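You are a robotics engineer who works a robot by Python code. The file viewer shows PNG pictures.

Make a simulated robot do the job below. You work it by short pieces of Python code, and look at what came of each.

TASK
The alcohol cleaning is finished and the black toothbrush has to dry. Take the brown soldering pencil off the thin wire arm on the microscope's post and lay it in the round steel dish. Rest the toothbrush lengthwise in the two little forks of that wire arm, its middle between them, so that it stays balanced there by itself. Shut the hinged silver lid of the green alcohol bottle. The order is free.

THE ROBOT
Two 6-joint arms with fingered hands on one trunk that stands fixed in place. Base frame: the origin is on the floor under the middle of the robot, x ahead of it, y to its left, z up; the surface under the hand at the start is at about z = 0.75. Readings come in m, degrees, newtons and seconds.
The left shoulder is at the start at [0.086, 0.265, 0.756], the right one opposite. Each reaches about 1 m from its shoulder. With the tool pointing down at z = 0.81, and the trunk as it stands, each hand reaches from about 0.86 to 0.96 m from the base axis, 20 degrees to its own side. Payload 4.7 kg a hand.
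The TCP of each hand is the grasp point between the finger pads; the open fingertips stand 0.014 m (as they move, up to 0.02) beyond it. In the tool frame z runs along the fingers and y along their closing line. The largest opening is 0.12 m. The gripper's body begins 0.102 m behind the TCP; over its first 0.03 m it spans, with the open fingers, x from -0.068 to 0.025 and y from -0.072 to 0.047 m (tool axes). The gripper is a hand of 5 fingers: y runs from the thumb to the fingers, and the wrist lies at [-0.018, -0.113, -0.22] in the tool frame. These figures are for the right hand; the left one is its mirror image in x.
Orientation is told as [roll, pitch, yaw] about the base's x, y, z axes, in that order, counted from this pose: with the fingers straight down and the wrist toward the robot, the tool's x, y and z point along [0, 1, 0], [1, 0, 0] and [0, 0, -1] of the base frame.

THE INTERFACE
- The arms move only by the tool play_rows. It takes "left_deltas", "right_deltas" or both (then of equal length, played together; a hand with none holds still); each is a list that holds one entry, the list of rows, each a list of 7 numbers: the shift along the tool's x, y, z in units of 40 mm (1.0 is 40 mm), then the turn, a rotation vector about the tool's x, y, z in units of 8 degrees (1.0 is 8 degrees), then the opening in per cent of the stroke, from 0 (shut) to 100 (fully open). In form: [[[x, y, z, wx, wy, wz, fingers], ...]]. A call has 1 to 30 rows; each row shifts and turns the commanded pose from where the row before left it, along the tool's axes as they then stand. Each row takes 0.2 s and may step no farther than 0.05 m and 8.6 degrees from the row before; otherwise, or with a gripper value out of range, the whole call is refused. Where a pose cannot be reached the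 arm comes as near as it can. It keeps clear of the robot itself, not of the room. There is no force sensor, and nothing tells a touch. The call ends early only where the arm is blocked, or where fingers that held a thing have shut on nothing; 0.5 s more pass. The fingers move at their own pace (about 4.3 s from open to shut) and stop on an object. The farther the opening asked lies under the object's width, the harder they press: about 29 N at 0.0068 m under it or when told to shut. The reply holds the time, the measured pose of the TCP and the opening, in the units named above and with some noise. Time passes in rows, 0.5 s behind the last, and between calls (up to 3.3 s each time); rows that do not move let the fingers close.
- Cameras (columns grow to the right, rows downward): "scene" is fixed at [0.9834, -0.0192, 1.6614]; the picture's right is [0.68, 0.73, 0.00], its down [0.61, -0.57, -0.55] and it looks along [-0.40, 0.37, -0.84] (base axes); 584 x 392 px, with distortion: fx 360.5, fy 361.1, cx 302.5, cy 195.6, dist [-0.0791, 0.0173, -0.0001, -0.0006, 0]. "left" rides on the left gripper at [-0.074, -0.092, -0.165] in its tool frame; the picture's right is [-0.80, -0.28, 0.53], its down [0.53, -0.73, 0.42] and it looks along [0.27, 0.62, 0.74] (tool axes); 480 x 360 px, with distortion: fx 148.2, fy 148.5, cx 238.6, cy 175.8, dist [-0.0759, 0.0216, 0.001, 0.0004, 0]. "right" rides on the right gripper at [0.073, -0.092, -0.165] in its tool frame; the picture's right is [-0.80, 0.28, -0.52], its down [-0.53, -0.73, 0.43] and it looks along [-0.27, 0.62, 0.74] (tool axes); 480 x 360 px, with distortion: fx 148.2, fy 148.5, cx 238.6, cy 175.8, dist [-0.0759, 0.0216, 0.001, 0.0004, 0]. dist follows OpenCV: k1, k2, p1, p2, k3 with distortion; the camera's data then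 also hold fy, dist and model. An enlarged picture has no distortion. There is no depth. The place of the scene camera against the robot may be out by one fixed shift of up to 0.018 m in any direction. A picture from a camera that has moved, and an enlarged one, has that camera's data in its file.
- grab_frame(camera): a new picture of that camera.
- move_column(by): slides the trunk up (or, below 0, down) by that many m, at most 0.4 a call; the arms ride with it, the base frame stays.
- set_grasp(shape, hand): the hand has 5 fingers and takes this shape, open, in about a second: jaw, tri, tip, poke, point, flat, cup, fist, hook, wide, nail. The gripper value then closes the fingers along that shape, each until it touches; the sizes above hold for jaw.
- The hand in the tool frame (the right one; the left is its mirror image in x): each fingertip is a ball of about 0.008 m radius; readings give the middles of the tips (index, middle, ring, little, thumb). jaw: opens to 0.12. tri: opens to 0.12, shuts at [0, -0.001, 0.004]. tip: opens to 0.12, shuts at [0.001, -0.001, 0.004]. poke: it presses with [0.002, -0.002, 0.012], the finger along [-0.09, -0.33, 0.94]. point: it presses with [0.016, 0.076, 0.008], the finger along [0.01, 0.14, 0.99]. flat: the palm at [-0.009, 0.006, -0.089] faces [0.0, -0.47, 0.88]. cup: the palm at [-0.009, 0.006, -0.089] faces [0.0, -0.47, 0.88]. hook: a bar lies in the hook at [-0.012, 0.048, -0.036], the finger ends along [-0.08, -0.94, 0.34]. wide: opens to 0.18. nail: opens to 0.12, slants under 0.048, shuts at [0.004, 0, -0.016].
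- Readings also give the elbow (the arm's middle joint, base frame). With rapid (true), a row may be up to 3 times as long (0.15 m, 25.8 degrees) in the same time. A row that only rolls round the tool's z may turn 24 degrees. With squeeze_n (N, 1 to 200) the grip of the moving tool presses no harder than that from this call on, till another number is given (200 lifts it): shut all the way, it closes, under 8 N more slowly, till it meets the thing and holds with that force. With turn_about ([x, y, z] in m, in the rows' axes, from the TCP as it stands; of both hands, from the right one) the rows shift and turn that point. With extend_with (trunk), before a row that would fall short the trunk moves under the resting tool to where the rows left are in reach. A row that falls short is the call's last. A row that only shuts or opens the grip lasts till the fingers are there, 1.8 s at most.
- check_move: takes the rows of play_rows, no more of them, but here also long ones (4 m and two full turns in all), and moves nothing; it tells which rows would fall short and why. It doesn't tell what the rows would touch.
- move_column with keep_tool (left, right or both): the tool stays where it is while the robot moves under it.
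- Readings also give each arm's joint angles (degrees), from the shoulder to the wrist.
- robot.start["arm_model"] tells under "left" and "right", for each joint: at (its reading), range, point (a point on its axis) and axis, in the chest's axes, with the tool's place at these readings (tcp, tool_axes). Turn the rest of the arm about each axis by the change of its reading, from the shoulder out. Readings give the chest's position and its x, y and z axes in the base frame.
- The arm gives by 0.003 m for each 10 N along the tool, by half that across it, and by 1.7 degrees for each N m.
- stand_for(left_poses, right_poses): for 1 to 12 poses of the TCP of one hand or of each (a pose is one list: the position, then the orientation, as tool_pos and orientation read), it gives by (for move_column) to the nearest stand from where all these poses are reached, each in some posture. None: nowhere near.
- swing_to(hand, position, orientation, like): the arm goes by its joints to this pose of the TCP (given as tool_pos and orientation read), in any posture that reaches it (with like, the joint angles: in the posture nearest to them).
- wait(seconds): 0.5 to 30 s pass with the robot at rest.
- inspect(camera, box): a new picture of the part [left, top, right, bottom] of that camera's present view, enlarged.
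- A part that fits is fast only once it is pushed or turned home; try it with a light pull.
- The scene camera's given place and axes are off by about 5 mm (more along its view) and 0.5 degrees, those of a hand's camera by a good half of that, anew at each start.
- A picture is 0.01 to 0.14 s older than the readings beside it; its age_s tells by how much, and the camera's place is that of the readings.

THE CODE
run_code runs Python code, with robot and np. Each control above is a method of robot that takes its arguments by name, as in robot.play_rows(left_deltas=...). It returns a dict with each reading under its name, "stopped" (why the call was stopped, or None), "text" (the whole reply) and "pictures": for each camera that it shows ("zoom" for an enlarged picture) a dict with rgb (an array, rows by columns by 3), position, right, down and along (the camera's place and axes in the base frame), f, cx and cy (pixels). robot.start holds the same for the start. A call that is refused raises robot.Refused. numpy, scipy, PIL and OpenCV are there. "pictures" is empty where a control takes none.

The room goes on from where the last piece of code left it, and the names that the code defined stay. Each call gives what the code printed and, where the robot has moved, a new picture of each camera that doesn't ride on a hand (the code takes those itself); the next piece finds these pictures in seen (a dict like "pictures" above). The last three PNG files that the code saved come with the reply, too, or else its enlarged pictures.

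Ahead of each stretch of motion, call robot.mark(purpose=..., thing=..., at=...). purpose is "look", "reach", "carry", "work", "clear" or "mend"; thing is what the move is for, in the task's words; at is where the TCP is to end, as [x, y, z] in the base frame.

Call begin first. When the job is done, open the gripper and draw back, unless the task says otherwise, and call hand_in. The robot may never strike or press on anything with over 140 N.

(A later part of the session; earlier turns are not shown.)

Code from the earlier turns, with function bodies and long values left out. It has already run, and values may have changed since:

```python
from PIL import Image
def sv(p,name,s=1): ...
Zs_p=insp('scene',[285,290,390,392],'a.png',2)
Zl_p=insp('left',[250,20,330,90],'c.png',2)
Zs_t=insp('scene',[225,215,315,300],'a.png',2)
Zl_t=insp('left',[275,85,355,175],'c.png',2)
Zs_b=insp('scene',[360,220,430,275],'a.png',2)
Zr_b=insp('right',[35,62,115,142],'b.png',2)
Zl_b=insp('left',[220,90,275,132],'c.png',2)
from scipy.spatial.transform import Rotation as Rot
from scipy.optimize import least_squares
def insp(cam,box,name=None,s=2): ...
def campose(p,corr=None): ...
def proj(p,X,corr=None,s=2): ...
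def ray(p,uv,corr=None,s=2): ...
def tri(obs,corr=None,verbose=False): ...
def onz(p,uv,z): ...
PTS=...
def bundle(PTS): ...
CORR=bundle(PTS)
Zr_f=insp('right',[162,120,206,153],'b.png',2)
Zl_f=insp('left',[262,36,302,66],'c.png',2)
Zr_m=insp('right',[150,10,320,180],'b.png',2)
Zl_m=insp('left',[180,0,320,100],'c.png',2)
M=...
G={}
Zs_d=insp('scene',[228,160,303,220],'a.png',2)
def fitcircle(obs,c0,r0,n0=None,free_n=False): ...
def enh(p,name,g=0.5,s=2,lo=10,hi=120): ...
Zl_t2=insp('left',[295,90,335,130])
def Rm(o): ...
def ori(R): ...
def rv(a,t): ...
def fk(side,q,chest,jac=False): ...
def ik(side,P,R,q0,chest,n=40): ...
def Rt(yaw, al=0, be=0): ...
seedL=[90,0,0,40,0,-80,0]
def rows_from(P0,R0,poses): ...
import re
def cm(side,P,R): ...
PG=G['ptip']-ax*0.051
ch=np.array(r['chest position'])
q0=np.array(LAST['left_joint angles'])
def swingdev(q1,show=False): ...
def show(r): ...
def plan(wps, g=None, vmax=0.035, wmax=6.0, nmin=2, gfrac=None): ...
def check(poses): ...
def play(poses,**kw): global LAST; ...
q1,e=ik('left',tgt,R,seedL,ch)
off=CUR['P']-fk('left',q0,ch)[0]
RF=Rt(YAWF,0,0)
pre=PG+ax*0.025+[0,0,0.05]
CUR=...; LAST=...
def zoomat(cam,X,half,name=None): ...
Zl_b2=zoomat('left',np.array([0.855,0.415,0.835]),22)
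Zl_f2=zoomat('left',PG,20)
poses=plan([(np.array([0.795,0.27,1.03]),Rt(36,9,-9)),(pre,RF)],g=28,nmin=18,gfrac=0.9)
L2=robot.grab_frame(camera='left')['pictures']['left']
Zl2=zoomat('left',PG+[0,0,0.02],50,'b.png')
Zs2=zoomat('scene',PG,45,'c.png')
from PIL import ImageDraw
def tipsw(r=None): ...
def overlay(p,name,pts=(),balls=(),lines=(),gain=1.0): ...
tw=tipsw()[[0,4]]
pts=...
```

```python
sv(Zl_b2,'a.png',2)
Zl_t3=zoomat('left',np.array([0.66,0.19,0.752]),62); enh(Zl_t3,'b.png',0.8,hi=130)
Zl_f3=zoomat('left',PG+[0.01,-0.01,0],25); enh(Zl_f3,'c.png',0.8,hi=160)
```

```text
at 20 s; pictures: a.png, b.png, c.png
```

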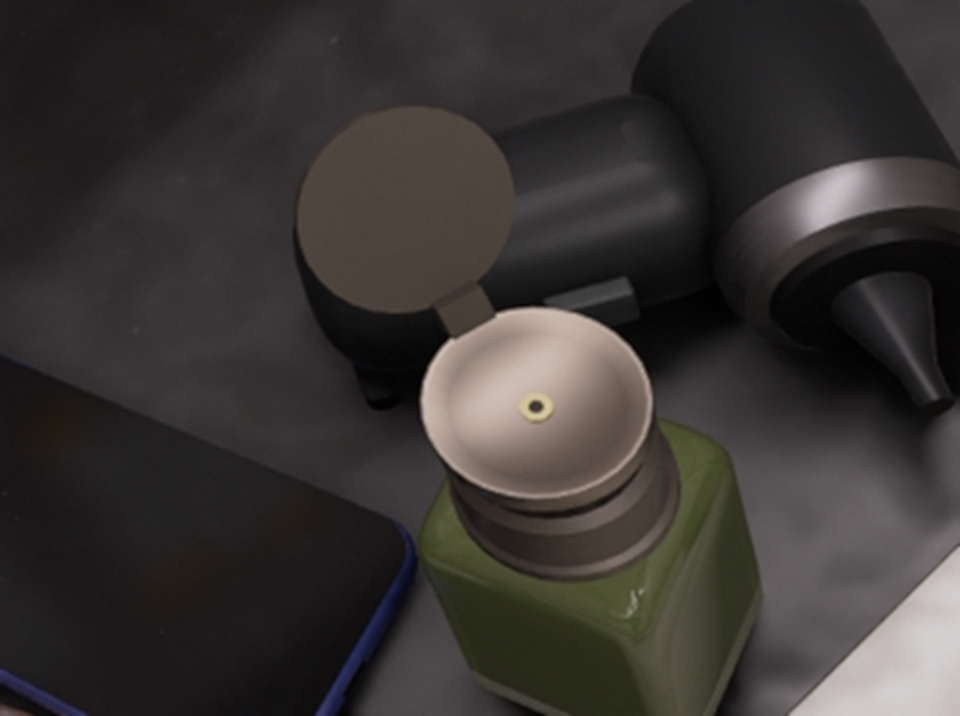

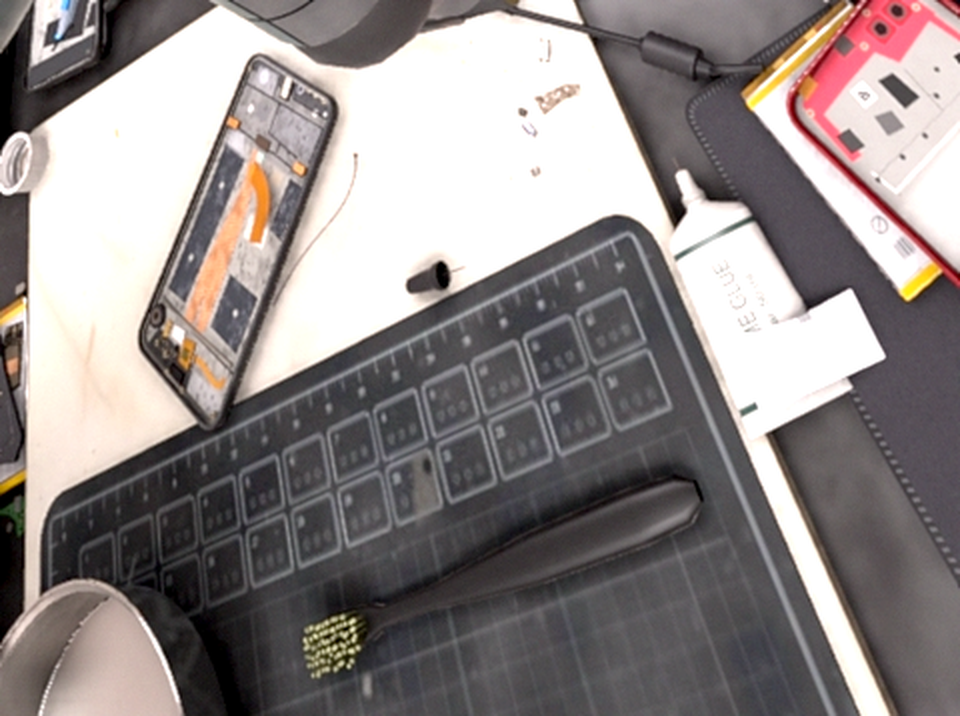

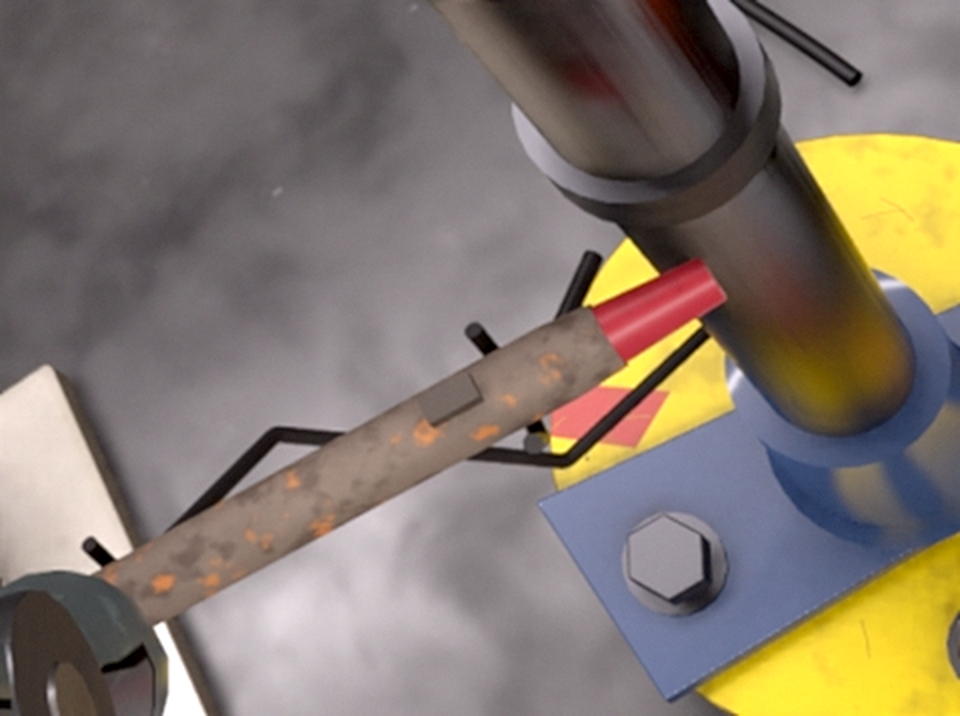

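```python
PT2={k:list(v) for k,v in PTS.items()}
for k in ('f1_far','f1_near','f2_far','f2_near','ptip','pend','button','w2','posttop'): PT2[k]=list(M[k])
def add(p,d):
    for k,uv in d.items(): PT2.setdefault(k,[]).append((p,uv))
add(Zl2,{'bolt1':(655,444),'bolt2':(822,490),'bolt3':(843,341),'corner':(351,351)})
add(Zs_p,{'corner':(856,124)}); add(Zr_m,{'corner':(80,535)})
add(Zl_f3,{'f1_far':(91,545),'f2_far':(474,331),'f2_near':(536,442),'pend':(713,279),'button':(448,396),'w2':(277,435)})
add(Zl_f2,{'f1_far':(331,514),'f1_near':(524,563),'f2_far':(645,234),'f2_near':(849,274),'ptip':(274,676),'pend':(897,133),'button':(730,255)})
add(Zl_b2,{'pump':(536,407),'tabR':(477,284),'tabL':(434,303)})
add(Zs_b,{'tabR':(651,309),'tabL':(660,262)}); add(Zr_b,{'tabR':(418,259),'tabL':(366,244)})
add(Zl_t3,{'dot':(427,465),'spot':(367,683),'ant':(356,155),'ttail':(700,491),'nut':(535,172)})
add(Zs_t,{'nut':(952,651)}); add(Zl_t,{'nut':(294,146)})
FIX=[(tw[0],Zs2,(739,278),6.),(tw[1],Zs2,(519,262),6.),(tw[0],Zl2,(281,281),6.),(tw[1],Zl2,(358,497),8.)]
VC={}
def vkey(p): return (p['cam'],)+tuple(np.round(np.array(p['position'])/0.02).astype(int))
def campose(p,corr=None):
    cc=corr or CORR; c=cc[p['cam']]+cc.get(p.get('vk'),0)
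    Mx=np.array([p['right'],p['down'],p['along']],float).T
    U,_,Vt=np.linalg.svd(Mx); Mx=U@Vt
    return np.array(p['position'])+Mx@c[:3], Mx@Rot.from_rotvec(c[3:]).as_matrix()
for p in (Zl_p,Zl_t,Zl_b,Zl_f,Zl_m,Zl_t2): p['vk']='l0'
for p in (Zl_b2,Zl_f2): p['vk']='l1'
for p in (Zl2,Zl_t3,Zl_f3,L2): p['vk']='l2'
for p in (Zl2,Zl_t3,Zl_f3,L2): print(p['position'],p['along'])
def bundle(PTS,FIX,views):
    names=list(PTS); X0=np.array([tri(PTS[k]) for k in names])
    sig={'scene':np.array([.011]*3+[np.radians(.5)]*3),'right':np.array([.003]*3+[np.radians(.3)]*3),'left':np.array([.003]*3+[np.radians(.3)]*3)}
    for v in views: sig[v]=np.array([.0005]*3+[np.radians(.08)]*3)*(4 if v=='l0' else 1)
    cams=list(sig); n=6*len(cams)
    def f(v):
        corr={c:v[6*i:6*i+6] for i,c in enumerate(cams)}; X=v[n:].reshape(-1,3); r=[]
        for k,x in zip(names,X):
            for p,uv in PTS[k]: r+=list((proj(p,x,corr)-uv)/max(1.5,p['f']/600))
        for x,p,uv,s in FIX: r+=list((proj(p,x,corr)-uv)/s)
        for c in cams: r+=list(corr[c]/sig[c])
        return np.array(r)
    s=least_squares(f,np.r_[np.concatenate([CORR.get(c,np.zeros(6)) for c in cams]),X0.ravel()],loss='soft_l1',x_scale=0.01,max_nfev=25)
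    print('cost',s.cost)
    return {c:s.x[6*i:6*i+6] for i,c in enumerate(cams)}
CORR=bundle(PT2,FIX,['l0','l1','l2'])
for c,v in CORR.items(): print(c,v[:3]*1000,np.degrees(v[3:]))
for k,o in PT2.items():
    G[k],e=tri(o,verbose=True); print(k,G[k],e.round(1))
for x,p,uv,s in FIX: print(proj(p,x)-uv)
```

```text
[0.8516 0.0329 1.1353] [ 0.2867  0.6105 -0.7382]
[0.8516 0.0329 1.1353] [ 0.2867  0.6105 -0.7382]
[0.8516 0.0329 1.1353] [ 0.2867  0.6105 -0.7382]
[0.8516 0.0329 1.1353] [ 0.2867  0.6105 -0.7382]
cost 116.31834096876203
scene [-6.9052 -1.9028 13.1728] [-0.5771  0.0626  0.4591]
right [-1.0676 -2.505  -1.593 ] [-0.2786 -0.1818  0.1733]
left [3.1363 0.9557 0.809 ] [-0.0001 -0.1165  0.0378]
l0 [ 0.9865 -1.43   -0.055 ] [-0.1225  0.0478  0.0595]
l1 [-0.2916  0.4378  0.1168] [-0.0539 -0.0641  0.0355]
l2 [ 0.2318 -0.2183 -0.0944] [ 0.1147  0.0391 -0.0428]
pump [0.8396 0.4061 0.8427] [0.3 0.1 0.2 0.4]
ptip [0.8481 0.1683 0.9217] [0.2 0.2 0.2 0.1]
pend [0.912  0.0959 0.9221] [0.6 0.8 0.1 0.3 0.5]
chip [0.7649 0.3941 0.7553] [0.1 0.1]
ttail [0.7009 0.1075 0.7588] [0.3 0.8 1.  0.5]
bolt1 [0.9057 0.14   0.7717] [0.4 0.3 0.1]
bolt2 [0.9054 0.0888 0.7669] [0.2 0.4 0.2 0.1]
bolt3 [0.953  0.0892 0.7718] [0.6 0.2 0.5]
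ncap [0.6978 0.2432 0.759 ] [0.1 0.2 0.2]
dot [0.6469 0.2112 0.7565] [0.3 0.4 0.3 0.3]
spot [0.5754 0.2106 0.7567] [0.1 0.1 0.1 0.2]
ant [0.7311 0.2967 0.7558] [0.2 0.  0.2]
flux [0.7911 0.3257 0.8244] [0.2 0.2]
f1_far [0.8683 0.1561 0.9233] [0.2 0.3 0.1 0.3]
f1_near [0.8582 0.1468 0.9218] [0.6 1.2 1. ]
f2_far [0.9012 0.1185 0.9235] [0.6 0.2 0.2 0.4]
f2_near [0.891  0.1098 0.9227] [0.  1.  0.3 0.7]
button [0.893  0.118  0.9275] [0.1 0.2 0.1 0.1]
w2 [0.8798 0.1618 0.8888] [ 9.7  3.9 12.8]
posttop [0.9345 0.1122 1.0781] [0.2 0.2]
corner [0.9147 0.28   0.7552] [0.5 0.1 0.4]
tabR [0.8607 0.4126 0.8516] [0.3 0.2 0.2]
tabL [0.8563 0.4203 0.8525] [0.5 0.2 0.4]
nut [0.7656 0.1996 0.7558] [0.4 0.5 0.3]
[ -0.1079 -12.4516]
[ -4.4481 -14.4638]
[-8.4173  0.6236]
[-14.672    2.3522]
at 20 s; pictures: none, as the robot has not moved
```

```python
PT2.pop('w2')
for k in ('f1_near','f2_near'): PT2[k]=[o for o in PT2[k] if o[0] is not Zr_f]
PT2['ttail']=[o for o in PT2['ttail'] if o[0] is not Zl_t]
for fx in ([],FIX):
    CORR=bundle(PT2,fx,['l0','l1','l2'])
    for c,v in CORR.items(): print(c,v[:3]*1000,np.degrees(v[3:]))
    for k,o in PT2.items():
        G[k],e=tri(o,verbose=True)
        if fx or k in('button','dot','pump'): print(k,G[k],e.round(1))
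    for x,p,uv,s in FIX: print(proj(p,x)-uv)
Zl_tip=zoomat('left',tw.mean(0),28); Zl_tip['vk']='l2'; overlay(Zl_tip,'a.png',balls=tw,gain=2.2)
Zs_tip=zoomat('scene',tw.mean(0),22); overlay(Zs_tip,'b.png',balls=tw,gain=2.0)
```

```text
cost 16.573062214636614
scene [-6.8865 -2.204  12.4922] [-0.4794  0.0277  0.4232]
right [-0.5031 -2.7788 -3.8516] [-0.2128 -0.1647  0.2242]
left [ 1.7222 -0.0872 -0.5877] [-0.0313 -0.1215  0.0416]
l0 [ 1.247  -2.9885  0.2342] [-0.1231  0.0527  0.0662]
l1 [-0.1486  0.219   0.0506] [-0.0405 -0.0127  0.0025]
l2 [ 0.1212 -0.1012 -0.082 ] [ 0.0479  0.0013 -0.0036]
pump [0.8386 0.4056 0.8463] [0.2 0.  0.1 0.4]
dot [0.6465 0.2113 0.7603] [0.3 0.2 0.2 0.1]
button [0.8923 0.1183 0.9303] [0.  0.  0.1 0. ]
[ 0.9276 -6.1523]
[-3.3199 -8.3504]
[-0.297   2.4317]
[-5.6421  2.9853]
cost 17.176251057522983
scene [-6.9734 -3.5141 12.758 ] [-0.4993  0.0259  0.4494]
right [-1.116  -2.6647 -4.7868] [-0.233  -0.1499  0.2274]
left [ 0.848   0.4828 -0.7833] [-0.0283 -0.0957  0.0511]
l0 [ 1.3643 -2.7958  0.0816] [-0.119   0.0622  0.0673]
l1 [-0.1421  0.1996  0.0209] [-0.0395 -0.0079 -0.0016]
l2 [ 0.0904 -0.0712 -0.0473] [ 0.0468 -0.0024  0.0011]
pump [0.8378 0.4061 0.8466] [0.3 0.  0.1 0.4]
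ptip [0.8465 0.1691 0.9251] [0.1 0.1 0.1 0.2]
pend [0.9103 0.0967 0.9254] [0.5 0.6 0.1 0.2 0.4]
chip [0.7632 0.3941 0.7595] [0.1 0.1]
ttail [0.699  0.1083 0.7609] [0.4 0.2 0.3]
bolt1 [0.9038 0.1407 0.7755] [0.5 0.3 0.2]
bolt2 [0.9036 0.0897 0.7707] [0.2 0.4 0.3 0.1]
bolt3 [0.9509 0.0901 0.7755] [0.5 0.2 0.4]
ncap [0.6964 0.2437 0.7631] [0.1 0.1 0.1]
dot [0.6457 0.2118 0.7606] [0.2 0.2 0.2 0.1]
spot [0.5744 0.2112 0.7609] [0.2 0.1 0.3 0. ]
ant [0.7297 0.297  0.7599] [0.  0.1 0.1]
flux [0.7893 0.3259 0.8283] [0.2 0.2]
f1_far [0.8668 0.1568 0.9264] [0.1 0.1 0.  0.2]
f1_near [0.8571 0.1474 0.9261] [0.2 0.2]
f2_far [0.8996 0.1193 0.9267] [0.6 0.1 0.2 0.4]
f2_near [0.8895 0.1103 0.9266] [0.2 0.2 0.1]
button [0.8914 0.1188 0.9306] [0.1 0.  0.1 0. ]
posttop [0.933  0.113  1.0808] [0.3 0.3]
corner [0.9128 0.2804 0.759 ] [0.7 0.1 0.6]
tabR [0.8589 0.4127 0.8554] [0.3 0.3 0.2]
tabL [0.8545 0.4204 0.8562] [0.5 0.2 0.4]
nut [0.7642 0.2002 0.7598] [0.4 0.5 0.4]
[ 1.9845 -1.2774]
[-2.3314 -3.3785]
[ 3.5566 -0.4079]
[-1.0426 -0.5759]
at 20 s; pictures: a.png, b.png
```

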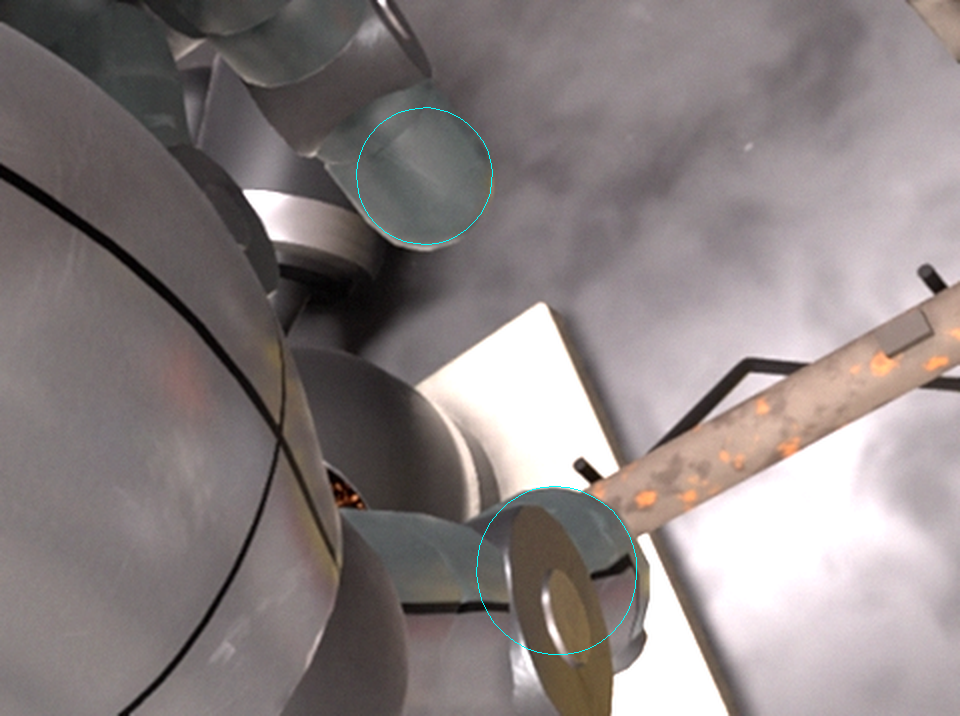

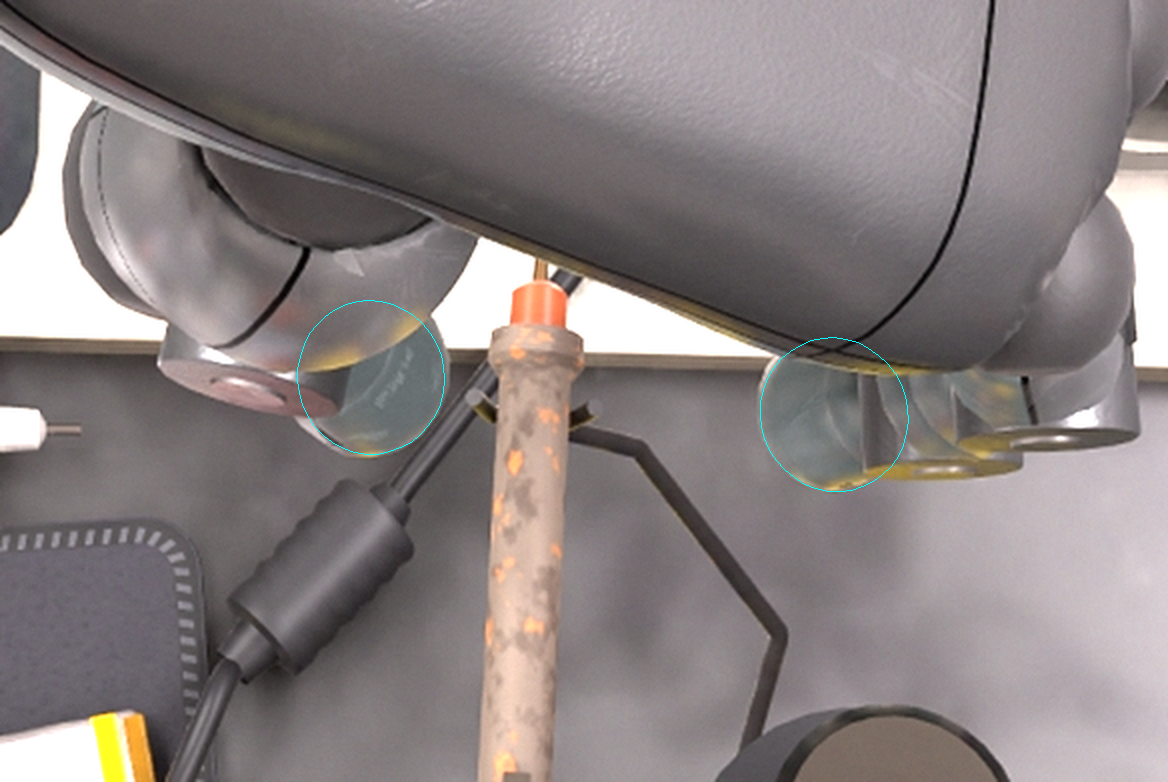

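```python
ax=(G['ptip']-G['pend']); ax[2]=0; ax/=np.linalg.norm(ax); nx=np.array([ax[1],-ax[0],0]); YAWF=np.degrees(np.arctan2(nx[1],nx[0])); RF=Rt(YAWF)
PC=G['ptip']-ax*0.051; PC[2]=0.9253
PG=PC+[0,0,0.0036]+nx*0.0
print(YAWF,PG)
robot.mark(purpose='reach',thing='brown soldering pencil',at=[float(x) for x in PG])
r=play(plan([(PG+ax*0.003+[0,0,0.02],RF),(PG,RF)],g=17,vmax=0.012))
tw=tipsw()[[0,4]]; print(tw,(tw-PC)@np.array([ax,nx,[0,0,1]]).T)
Zl4=zoomat('left',PC,35); overlay(Zl4,'a.png',[G['pend'],G['button'],G['f2_far']],tw,gain=1.8)
Zs4=zoomat('scene',PC,30); overlay(Zs4,'b.png',[G['pend'],G['button']],tw,gain=1.6)
```

```text
41.425040548503965 [0.8802 0.1308 0.9289]
t 22.0 stopped None pos [0.8806, 0.1292, 0.9276] ori [0.0, 0.1, 41.7] w 0.019 
 tips [[-0.0014, 0.0177, 0.0048], [0.0098, -0.005, -0.0563], [0.0298, -0.0078, -0.0661], [0.0426, -0.0098, -0.0741], [0.0, -0.0189, 0.0032]] 
 q [72.0, 0.7, 0.0, 48.8, -19.9, -96.1, 53.8] chest [0.0066, 0.0015, 1.1502]
 cmd [0.8802 0.1308 0.9289] [ 0.     0.    41.425] 17.0
[[0.8947 0.1399 0.9228]
 [0.8665 0.1166 0.9244]] [[-0.0028  0.0169 -0.0025]
 [-0.0016 -0.0197 -0.0009]]
at 22 s; pictures: scene, a.png, b.png
```

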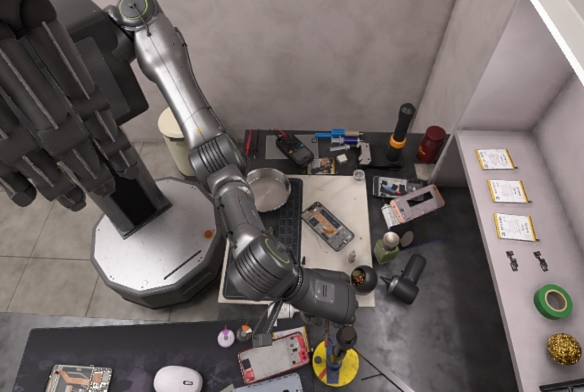

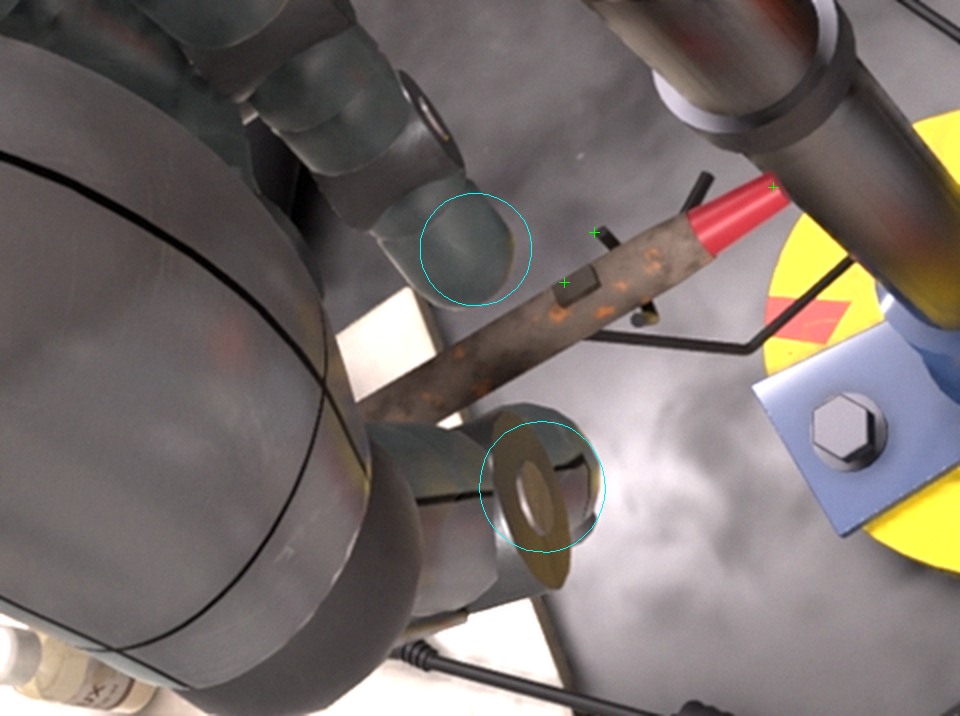

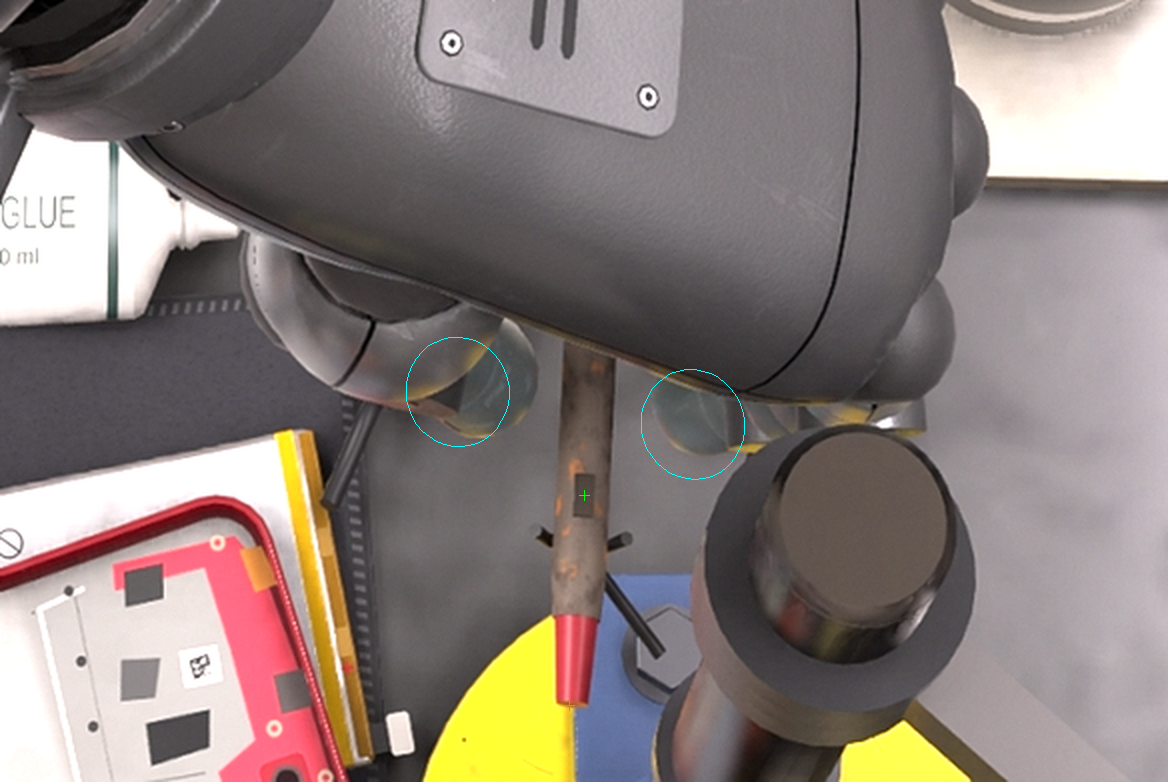

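```python
def grip(g,n=1,**kw): return play([(CUR['P'],CUR['R'],float(g))]*n,**kw)
r=grip(0,1,squeeze_n=8)
tw=tipsw()[[0,4]]; print((tw-PC)@np.array([ax,nx,[0,0,1]]).T)
Zl5=zoomat('left',PC,35); overlay(Zl5,'a.png',[G['pend'],G['button'],G['f2_far']],tw,gain=1.8)
Zs5=zoomat('scene',PC,30); overlay(Zs5,'b.png',[G['pend'],G['button']],tw,gain=1.6)
DC,e=tri([(Zs_d,(585,449)),(Zl_t,(426,523))],verbose=True); print('dish floor centre',DC,e)
print('dish rim',fitcircle([(Zs_d,[(231,400),(580,100),(914,370),(570,667),(345,181),(836,190),(340,603),(800,583)]),(Zl_t,[(236,515),(470,341),(625,455),(400,641)])],[.5,.28,.79],.07))
print('dish floor',fitcircle([(Zs_d,[(302,455),(590,217),(865,440),(400,285),(780,275)]),(Zl_t,[(280,540),(450,405),(593,500)])],[.5,.28,.755],.06))
```

```text
t 23.7 stopped None pos [0.8806, 0.1293, 0.9276] ori [0.0, 0.1, 41.7] w 0.0032 
 tips [[-0.0019, 0.0073, 0.0053], [0.0099, -0.0036, -0.065], [0.0293, -0.0081, -0.0735], [0.0429, -0.0087, -0.0796], [0.0001, -0.0128, 0.0037]] 
 q [72.0, 0.7, 0.0, 48.8, -19.9, -96.1, 53.9] chest [0.0067, 0.0016, 1.1502]
 cmd [0.8802 0.1308 0.9289] [ 0.     0.    41.425] 0.0
[[-0.0033  0.0066 -0.003 ]
 [-0.0013 -0.0135 -0.0014]]
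dish floor centre [0.4812 0.2926 0.7725] [0.2509 0.2509]
dish rim (array([0.4809, 0.2931, 0.8026]), np.float64(0.0746336564122282), array([0., 0., 1.]), np.float64(0.6673813955512563))
dish floor (array([0.4814, 0.2925, 0.774 ]), np.float64(0.06278891405445576), array([0., 0., 1.]), np.float64(0.26897013773096806))
at 24 s; pictures: scene, a.png, b.png
```

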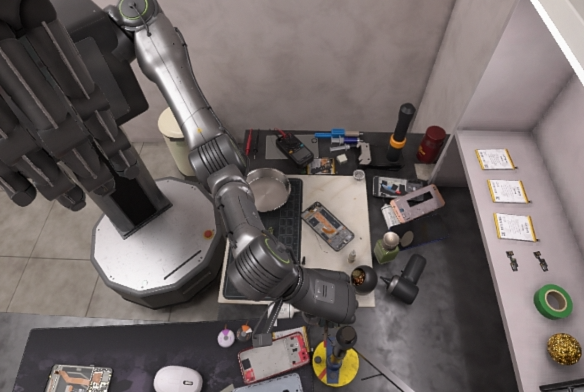

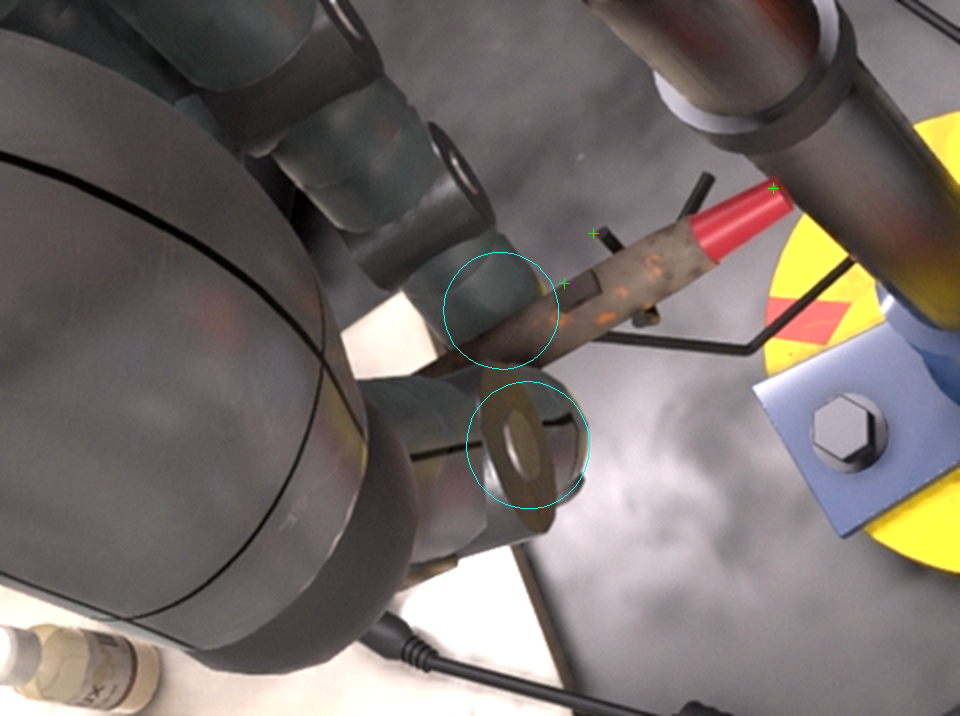

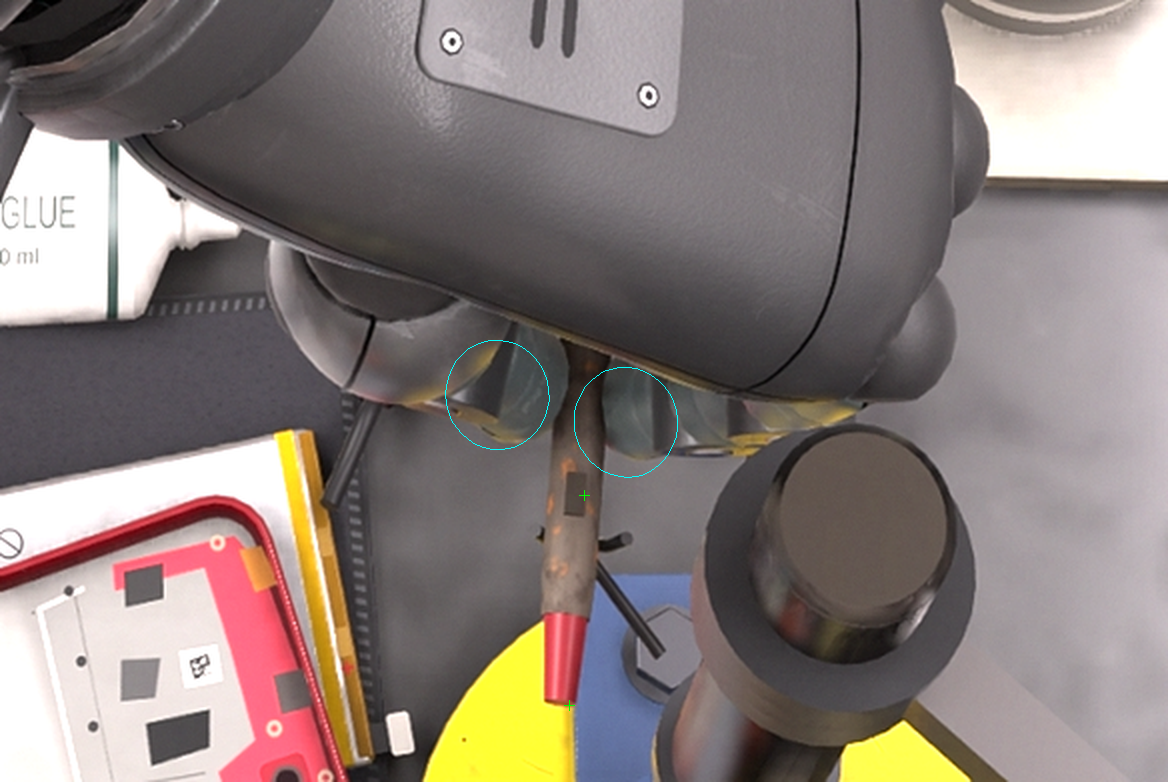

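```python
ch=np.array(LAST['chest position']); DC=np.array([0.4812,0.2926,0.773])
for yaw,al,sh in ((35,5,0.015),(30,5,0.015),(25,8,0.015),(20,8,0.012),(30,0,0.015),(15,8,0.012),(35,8,0.015)):
    RD=Rt(yaw,al); nn=np.array([np.cos(np.radians(yaw)),np.sin(np.radians(yaw)),0]); PD=DC+nn*sh+[0,0,0.024]
    wps=[(PG+[0,0,0.022]-nx*0.001,RF),(PG+[-0.05,0.018,0.03],Rt(YAWF-2,1)),(PD+[0.10,-0.04,0.065],Rt(yaw+2,al,0)),(PD+[0.015,-0.005,0.032],RD),(PD,RD)]
    poses=plan(wps,vmax=0.028); ok,t=check(poses)
    print(yaw,al,sh,len(poses),t.split('\n')[0],ik('left',PD,RD,seedL,ch)[0].round(0),ik('left',PD+[0,0,0.04],RD,seedL,ch)[0].round(0))
```

```text
35 5 0.015 25 left hand would fall short: row 10, 11, 13, 18 (row 10: joint 5 at its end (1 is at the shoulder); short by 0.01 m and 0.0 degrees; another posture of the arm reaches the last pose; with extend_with the robot looks for a place from which the rows are in reach) [  11.   -3.    0.  140.  -29. -112.   17.] [  17.   -1.    0.  144.  -31. -115.   15.]
30 5 0.015 25 left hand would fall short: row 11, 13, 17, 19 (row 11: joint 5 at its end (1 is at the shoulder); short by 0.029 m and 1.0 degrees; another posture of the arm reaches the last pose; with extend_with the robot looks for a place from which the rows are in reach) [  10.   -1.    0.  141.  -24. -112.   16.] [  17.    2.    0.  144.  -24. -115.   15.]
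25 8 0.015 25 every row is in reach [   8.   -0.    0.  142.  -20. -107.   14.] [  14.    2.    0.  144.  -20. -115.   14.]
20 8 0.012 25 every row is in reach [   7.    2.    0.  143.  -14. -107.   13.] [  14.    5.    0.  144.  -13. -115.   14.]
30 0 0.015 25 left hand would fall short: row 10, 11, 12, 13, 14, 15, 16, 18 (row 10: joint 5 at its end (1 is at the shoulder); short by 0.02 m and 1.0 degrees; the last pose is in reach with the trunk moved by 0.05 m; with extend_with the robot looks for a place from which the rows are in reach) [  13.    3.    0.  140.  -18. -115.   20.] [  20.    6.    0.  143.  -19. -115.   19.]
15 8 0.012 25 every row is in reach [   7.    6.    0.  144.   -8. -107.   14.] [  13.    9.    0.  144.   -6. -115.   16.]
35 8 0.015 25 left hand would fall short: row 11 (row 11: joint 5 at its end (1 is at the shoulder); short by 0.01 m and 0.0 degrees; another posture of the arm reaches the last pose; with extend_with the robot looks for a place from which the rows are in reach) [   9.   -6.    0.  141.  -32. -107.   15.] [  15.   -4.    0.  144.  -33. -115.   13.]
at 24 s; pictures: scene
```

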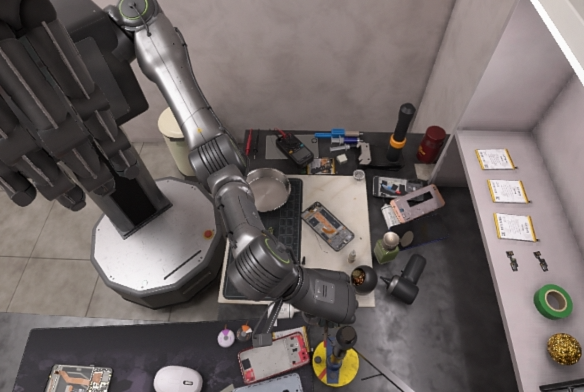

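```python
TT=onz(Zs_t,(549,703),0.763); TH=onz(Zs_t,(591,200),0.764); ta=(TH-TT); ta[2]=0; ta/=np.linalg.norm(ta); tn=np.array([ta[1],-ta[0],0]); YAWT=np.degrees(np.arctan2(tn[1],tn[0])); print(TT,TH,YAWT)
T=TT+ta*0.080; T[2]=0.757; print(T)
for dz in (0,0.03,0.05,0.08,0.12):
    s=f'{dz}: '
    for al in (-12,-10,-8,-6,-4,-2,0):
        R=Rt(YAWT,al); P=T-[0,0,dz]
        poses=plan([(np.array([0.75,0.18,0.83-dz]),Rt(YAWT,-10)),(P+[0,0,0.025],R),(P,R)],vmax=0.03)
        ok,t=check(poses); m=re.search(r'short by ([\d.]+) m and ([\d.]+)',t); s+=f' al{al}:'+('ok' if ok else m.group(1)+'/'+m.group(2))
        if dz==0.05 and al==0: print(t)
    print(s)
```

```text
[0.6995 0.1084 0.763 ] [0.5916 0.2163 0.764 ] 44.99434462697536
[0.6429 0.165  0.757 ]
0:  al-12:0.031/1.0 al-10:0.025/0.0 al-8:0.013/0.0 al-6:0.003/0.0 al-4:0.011/1.0 al-2:0.017/2.0 al0:0.005/0.0
0.03:  al-12:ok al-10:ok al-8:0.011/0.0 al-6:0.01/1.0 al-4:0.004/0.0 al-2:0.01/1.0 al0:0.015/1.0
left hand would fall short: row 13, 14, 15, 16 (row 13: the arm would meet the robot's body; short by 0.021 m and 2.0 degrees; no clear posture reaches the last pose from here; it does with the tool turned by [-11.0, 11.0, 0.0] degrees about the base axes; with extend_with the robot looks for a place from which the rows are in reach)
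left fingertips at the last pose, as now bent (base frame): [[0.65, 0.169, 0.702], [0.633, 0.169, 0.772], [0.616, 0.179, 0.78], [0.606, 0.189, 0.787], [0.634, 0.156, 0.704]]
0.05:  al-12:ok al-10:0.004/0.0 al-8:0.008/0.0 al-6:0.003/0.0 al-4:0.01/1.0 al-2:0.016/1.0 al0:0.021/2.0
0.08:  al-12:ok al-10:0.005/0.0 al-8:0.005/0.0 al-6:0.012/0.0 al-4:0.016/1.0 al-2:0.022/2.0 al0:0.024/2.0
0.12:  al-12:ok al-10:0.012/0.0 al-8:0.01/0.0 al-6:0.017/1.0 al-4:0.023/1.0 al-2:0.006/0.0 al0:0.01/1.0
at 24 s; pictures: scene
```

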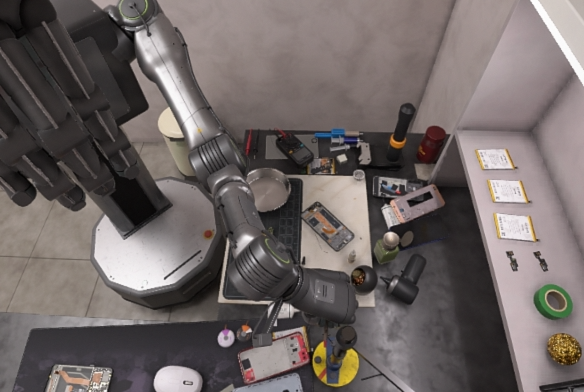

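```python
def feas(P,R,dz):
    P=P-[0,0,dz]
    poses=[(np.array([0.76,0.2,0.84-dz]),Rt(40,-10),0.),(P+[0.02,0.02,0.0],R,0.),(P+[0.005,0.005,0.0],R,0.),(P,R,0.)]
    return check(poses)[0]
for dz in (0.0,0.04):
  for be in (-15,0,15,30):
    s=f'dz{dz} be{be}: '
    for yaw in (20,30,38,45):
        best=None
        for al in (0,-2,-4,-6,-8,-10,-12,-14):
            if feas(T,Rt(yaw,al,be),dz): best=al;break
        s+=f' yaw{yaw}:{best}'+(str(ik('left',T-[0,0,dz],Rt(yaw,best,be),seedL,ch)[0][[0,1,5]].round(1)) if best is not None else '')
    print(s)
for al in (0,-5,-8,-12):
    print('F',al,check([(PG+[0,0,-0.04],Rt(YAWF,al),0.)])[0],ik('left',PG-[0,0,0.04],Rt(YAWF,al),seedL,ch))
```

```text
dz0.0 be-15:  yaw20:0[ 20.8  -5.1 -94.3] yaw30:-2[ 21.6  -8.2 -96.6] yaw38:-6[  23.6   -8.6 -101.2] yaw45:-8[  24.6   -9.4 -103.7]
dz0.0 be0:  yaw20:-4[  26.8   -9.8 -102.2] yaw30:-6[  28.5  -10.6 -105.5] yaw38:-8[  30.2  -10.5 -108.9] yaw45:-8[  30.9  -11.3 -110.4]
dz0.0 be15:  yaw20:-12[  34.   -11.2 -109.9] yaw30:-12[  35.5  -11.2 -112.7] yaw38:-10[  36.   -12.  -113.5] yaw45:None
dz0.0 be30:  yaw20:None yaw30:None yaw38:None yaw45:None
dz0.04 be-15:  yaw20:0[ 17.6  -5.9 -87.6] yaw30:-4[ 19.4  -7.7 -92.2] yaw38:-8[ 21.2  -8.  -96.7] yaw45:-10[ 22.2  -8.7 -99.2]
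dz0.04 be0:  yaw20:-6[ 24.7  -9.3 -98.1] yaw30:-8[  26.4  -10.  -101.6] yaw38:-10[  28.    -9.9 -105. ] yaw45:-10[  28.7  -10.6 -106.6]
dz0.04 be15:  yaw20:-14[  32.2  -10.7 -106.2] yaw30:-12[  32.7  -11.6 -107.3] yaw38:-12[  34.1  -11.3 -110.1] yaw45:-10[  34.6  -12.  -111.1]
dz0.04 be30:  yaw20:None yaw30:None yaw38:-14[  39.8  -12.4 -112.9] yaw45:-10[  40.5  -12.9 -113.9]
F 0 True (array([ 68.8583,  -0.299 ,   0.    ,  47.4046, -20.9401, -92.2595,  55.1738]), np.float64(0.0032759929032570223))
F -5 True (array([ 71.5661,   1.4851,   0.    ,  42.3388, -15.0156, -92.5348,  55.4253]), np.float64(0.0038072748379783714))
F -8 True (array([ 73.4001,   2.5281,   0.    ,  38.5919, -11.5002, -92.2008,  55.5122]), np.float64(0.005445830956660401))
F -12 True (array([ 76.2998,   3.8801,   0.    ,  32.2901,  -6.8501, -90.9125,  55.4728]), np.float64(0.01959126638617894))
at 24 s; pictures: scene
```

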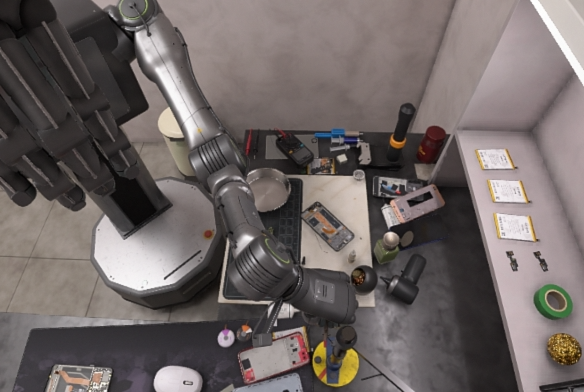

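```python
yaw=25; RD=Rt(yaw,9); nn=np.array([np.cos(np.radians(yaw)),np.sin(np.radians(yaw)),0]); PD=DC+nn*0.012+[0,0,0.0145]
robot.mark(purpose='carry',thing='brown soldering pencil',at=[float(x) for x in PD])
wps=[(PG+[0,0,0.022]-nx*0.001,RF),(PG+[-0.05,0.018,0.03],Rt(YAWF-2,2)),(PD+[0.14,-0.055,0.08],Rt(yaw+3,9,0)),(PD+[0.035,-0.012,0.052],RD)]
r=play(plan(wps,vmax=0.028))
TCP=np.array(r['left_tool_pos'])
Zl6=zoomat('left',TCP,90); overlay(Zl6,'a.png',[DC],tipsw()[[0,4]],gain=1.3)
Zs6=zoomat('scene',TCP,40); overlay(Zs6,'b.png',[DC],tipsw()[[0,4]],gain=1.3)
Zs_f2=insp('scene',[305,295,355,350]); enh(Zs_f2,'c.png',0.8,hi=160)
```

```text
t 29.2 stopped None pos [0.5268, 0.2849, 0.839] ori [0.3, -9.0, 25.2] w 0.0015 
 tips [[-0.0014, 0.0076, 0.0062], [0.0103, -0.0029, -0.0696], [0.0296, -0.005, -0.0784], [0.0441, -0.0073, -0.085], [-0.0007, -0.0121, 0.0027]] 
 q [17.6, -0.9, 0.0, 140.9, -23.9, -113.8, 12.0] chest [0.005, 0.001, 1.1492]
 cmd [0.5271 0.2857 0.8395] [-0. -9. 25.] 0.0
at 29 s; pictures: scene, a.png, b.png, c.png
```

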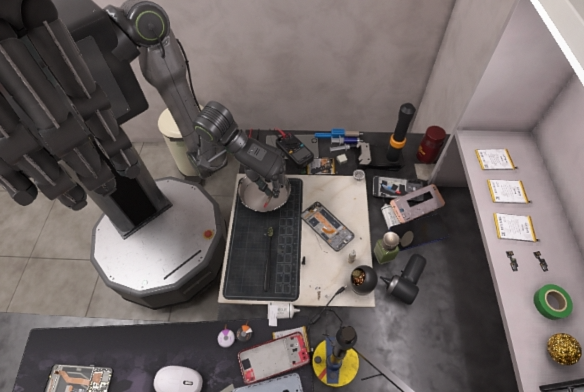

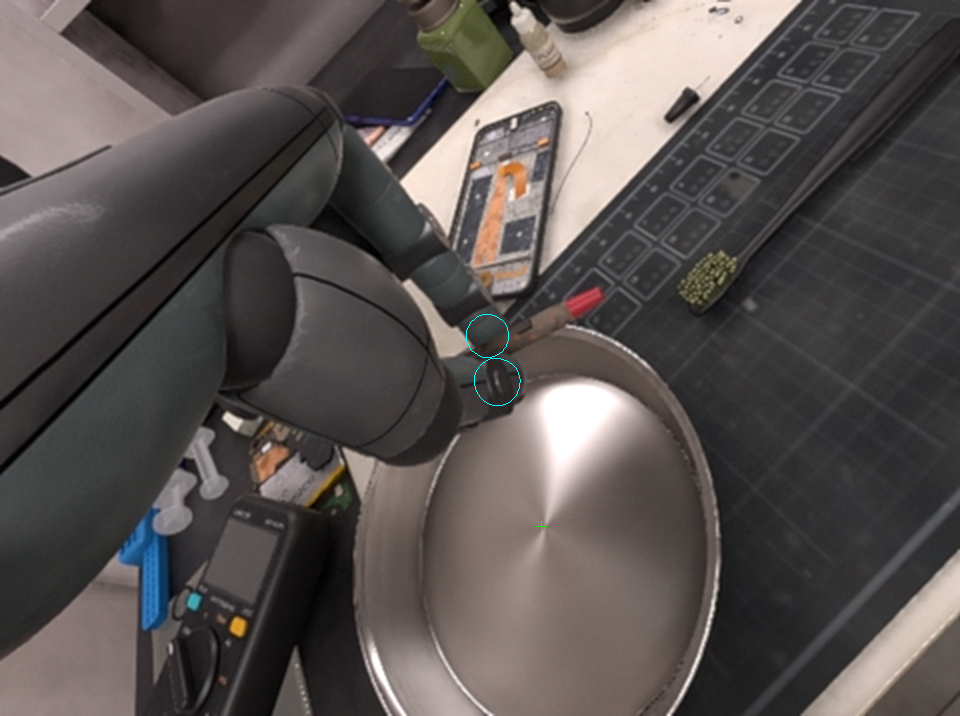

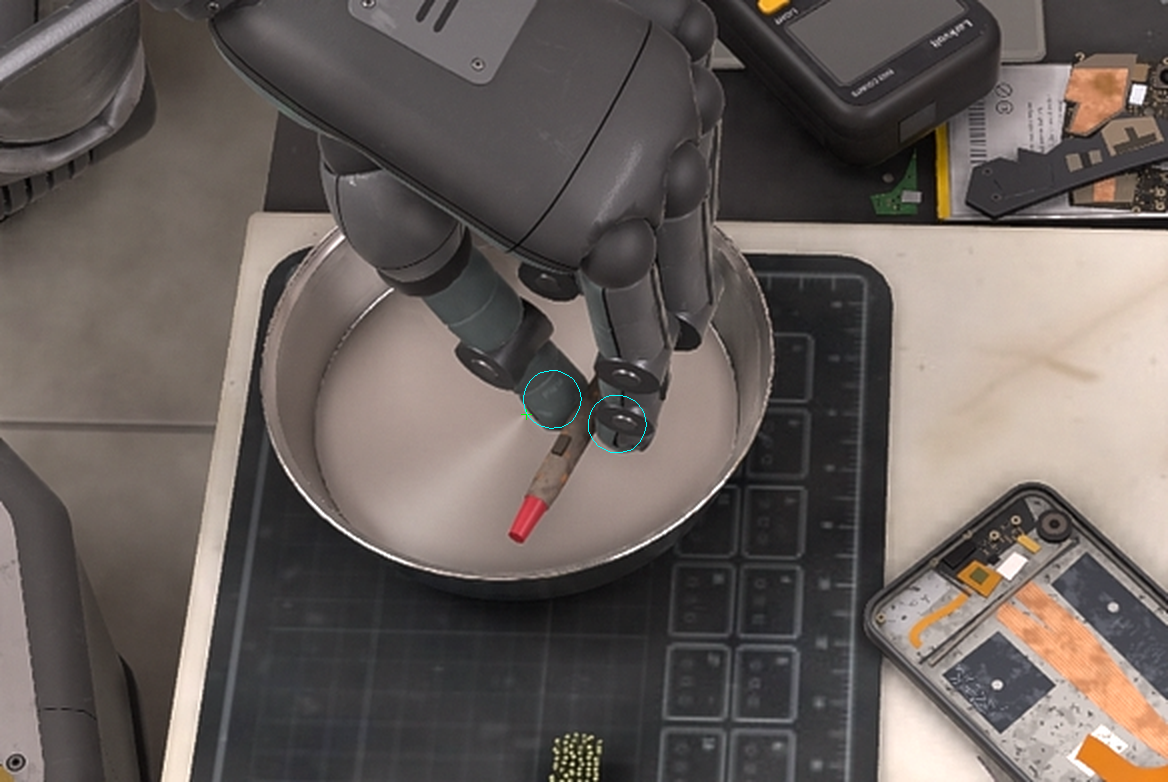

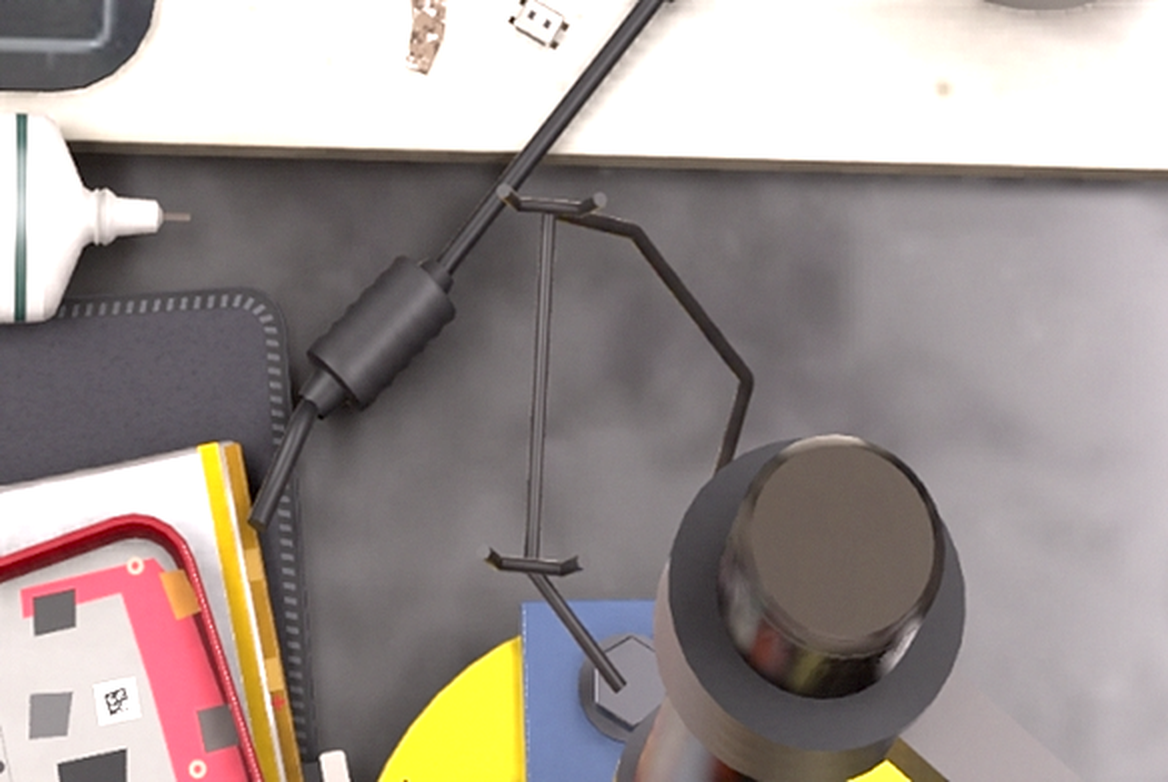

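```python
pe,e=tri([(Zl6,(602,294)),(Zs6,(517,537))],verbose=True); Rn=Rm(LAST['left_orientation']); print('red end in tool',(pe-TCP)@Rn,e,pe)
print('dish centre',tri([(Zs_d,(585,449)),(Zl_t,(426,523)),(Zl6,(544,528))],verbose=True))
Zl_t4=zoomat('left',np.array([0.65,0.17,0.762]),42); enh(Zl_t4,'a.png',0.8,hi=120); Zl_t4['vk']='l3'; Zl6['vk']='l3'
Zl_f4=zoomat('left',PC,18); enh(Zl_f4,'b.png',0.8,hi=160); Zl_f4['vk']='l3'
Zl_b4=zoomat('left',G['pump'],22); sv(Zl_b4,'c.png',2); Zl_b4['vk']='l3'
```

```text
red end in tool [-0.0464 -0.0025  0.0032] [1.0282 1.0282] [0.5448 0.2422 0.8353]
dish centre (array([0.4811, 0.2924, 0.7721]), array([0.57  , 0.243 , 0.6045]))
at 29 s; pictures: a.png, b.png, c.png
```

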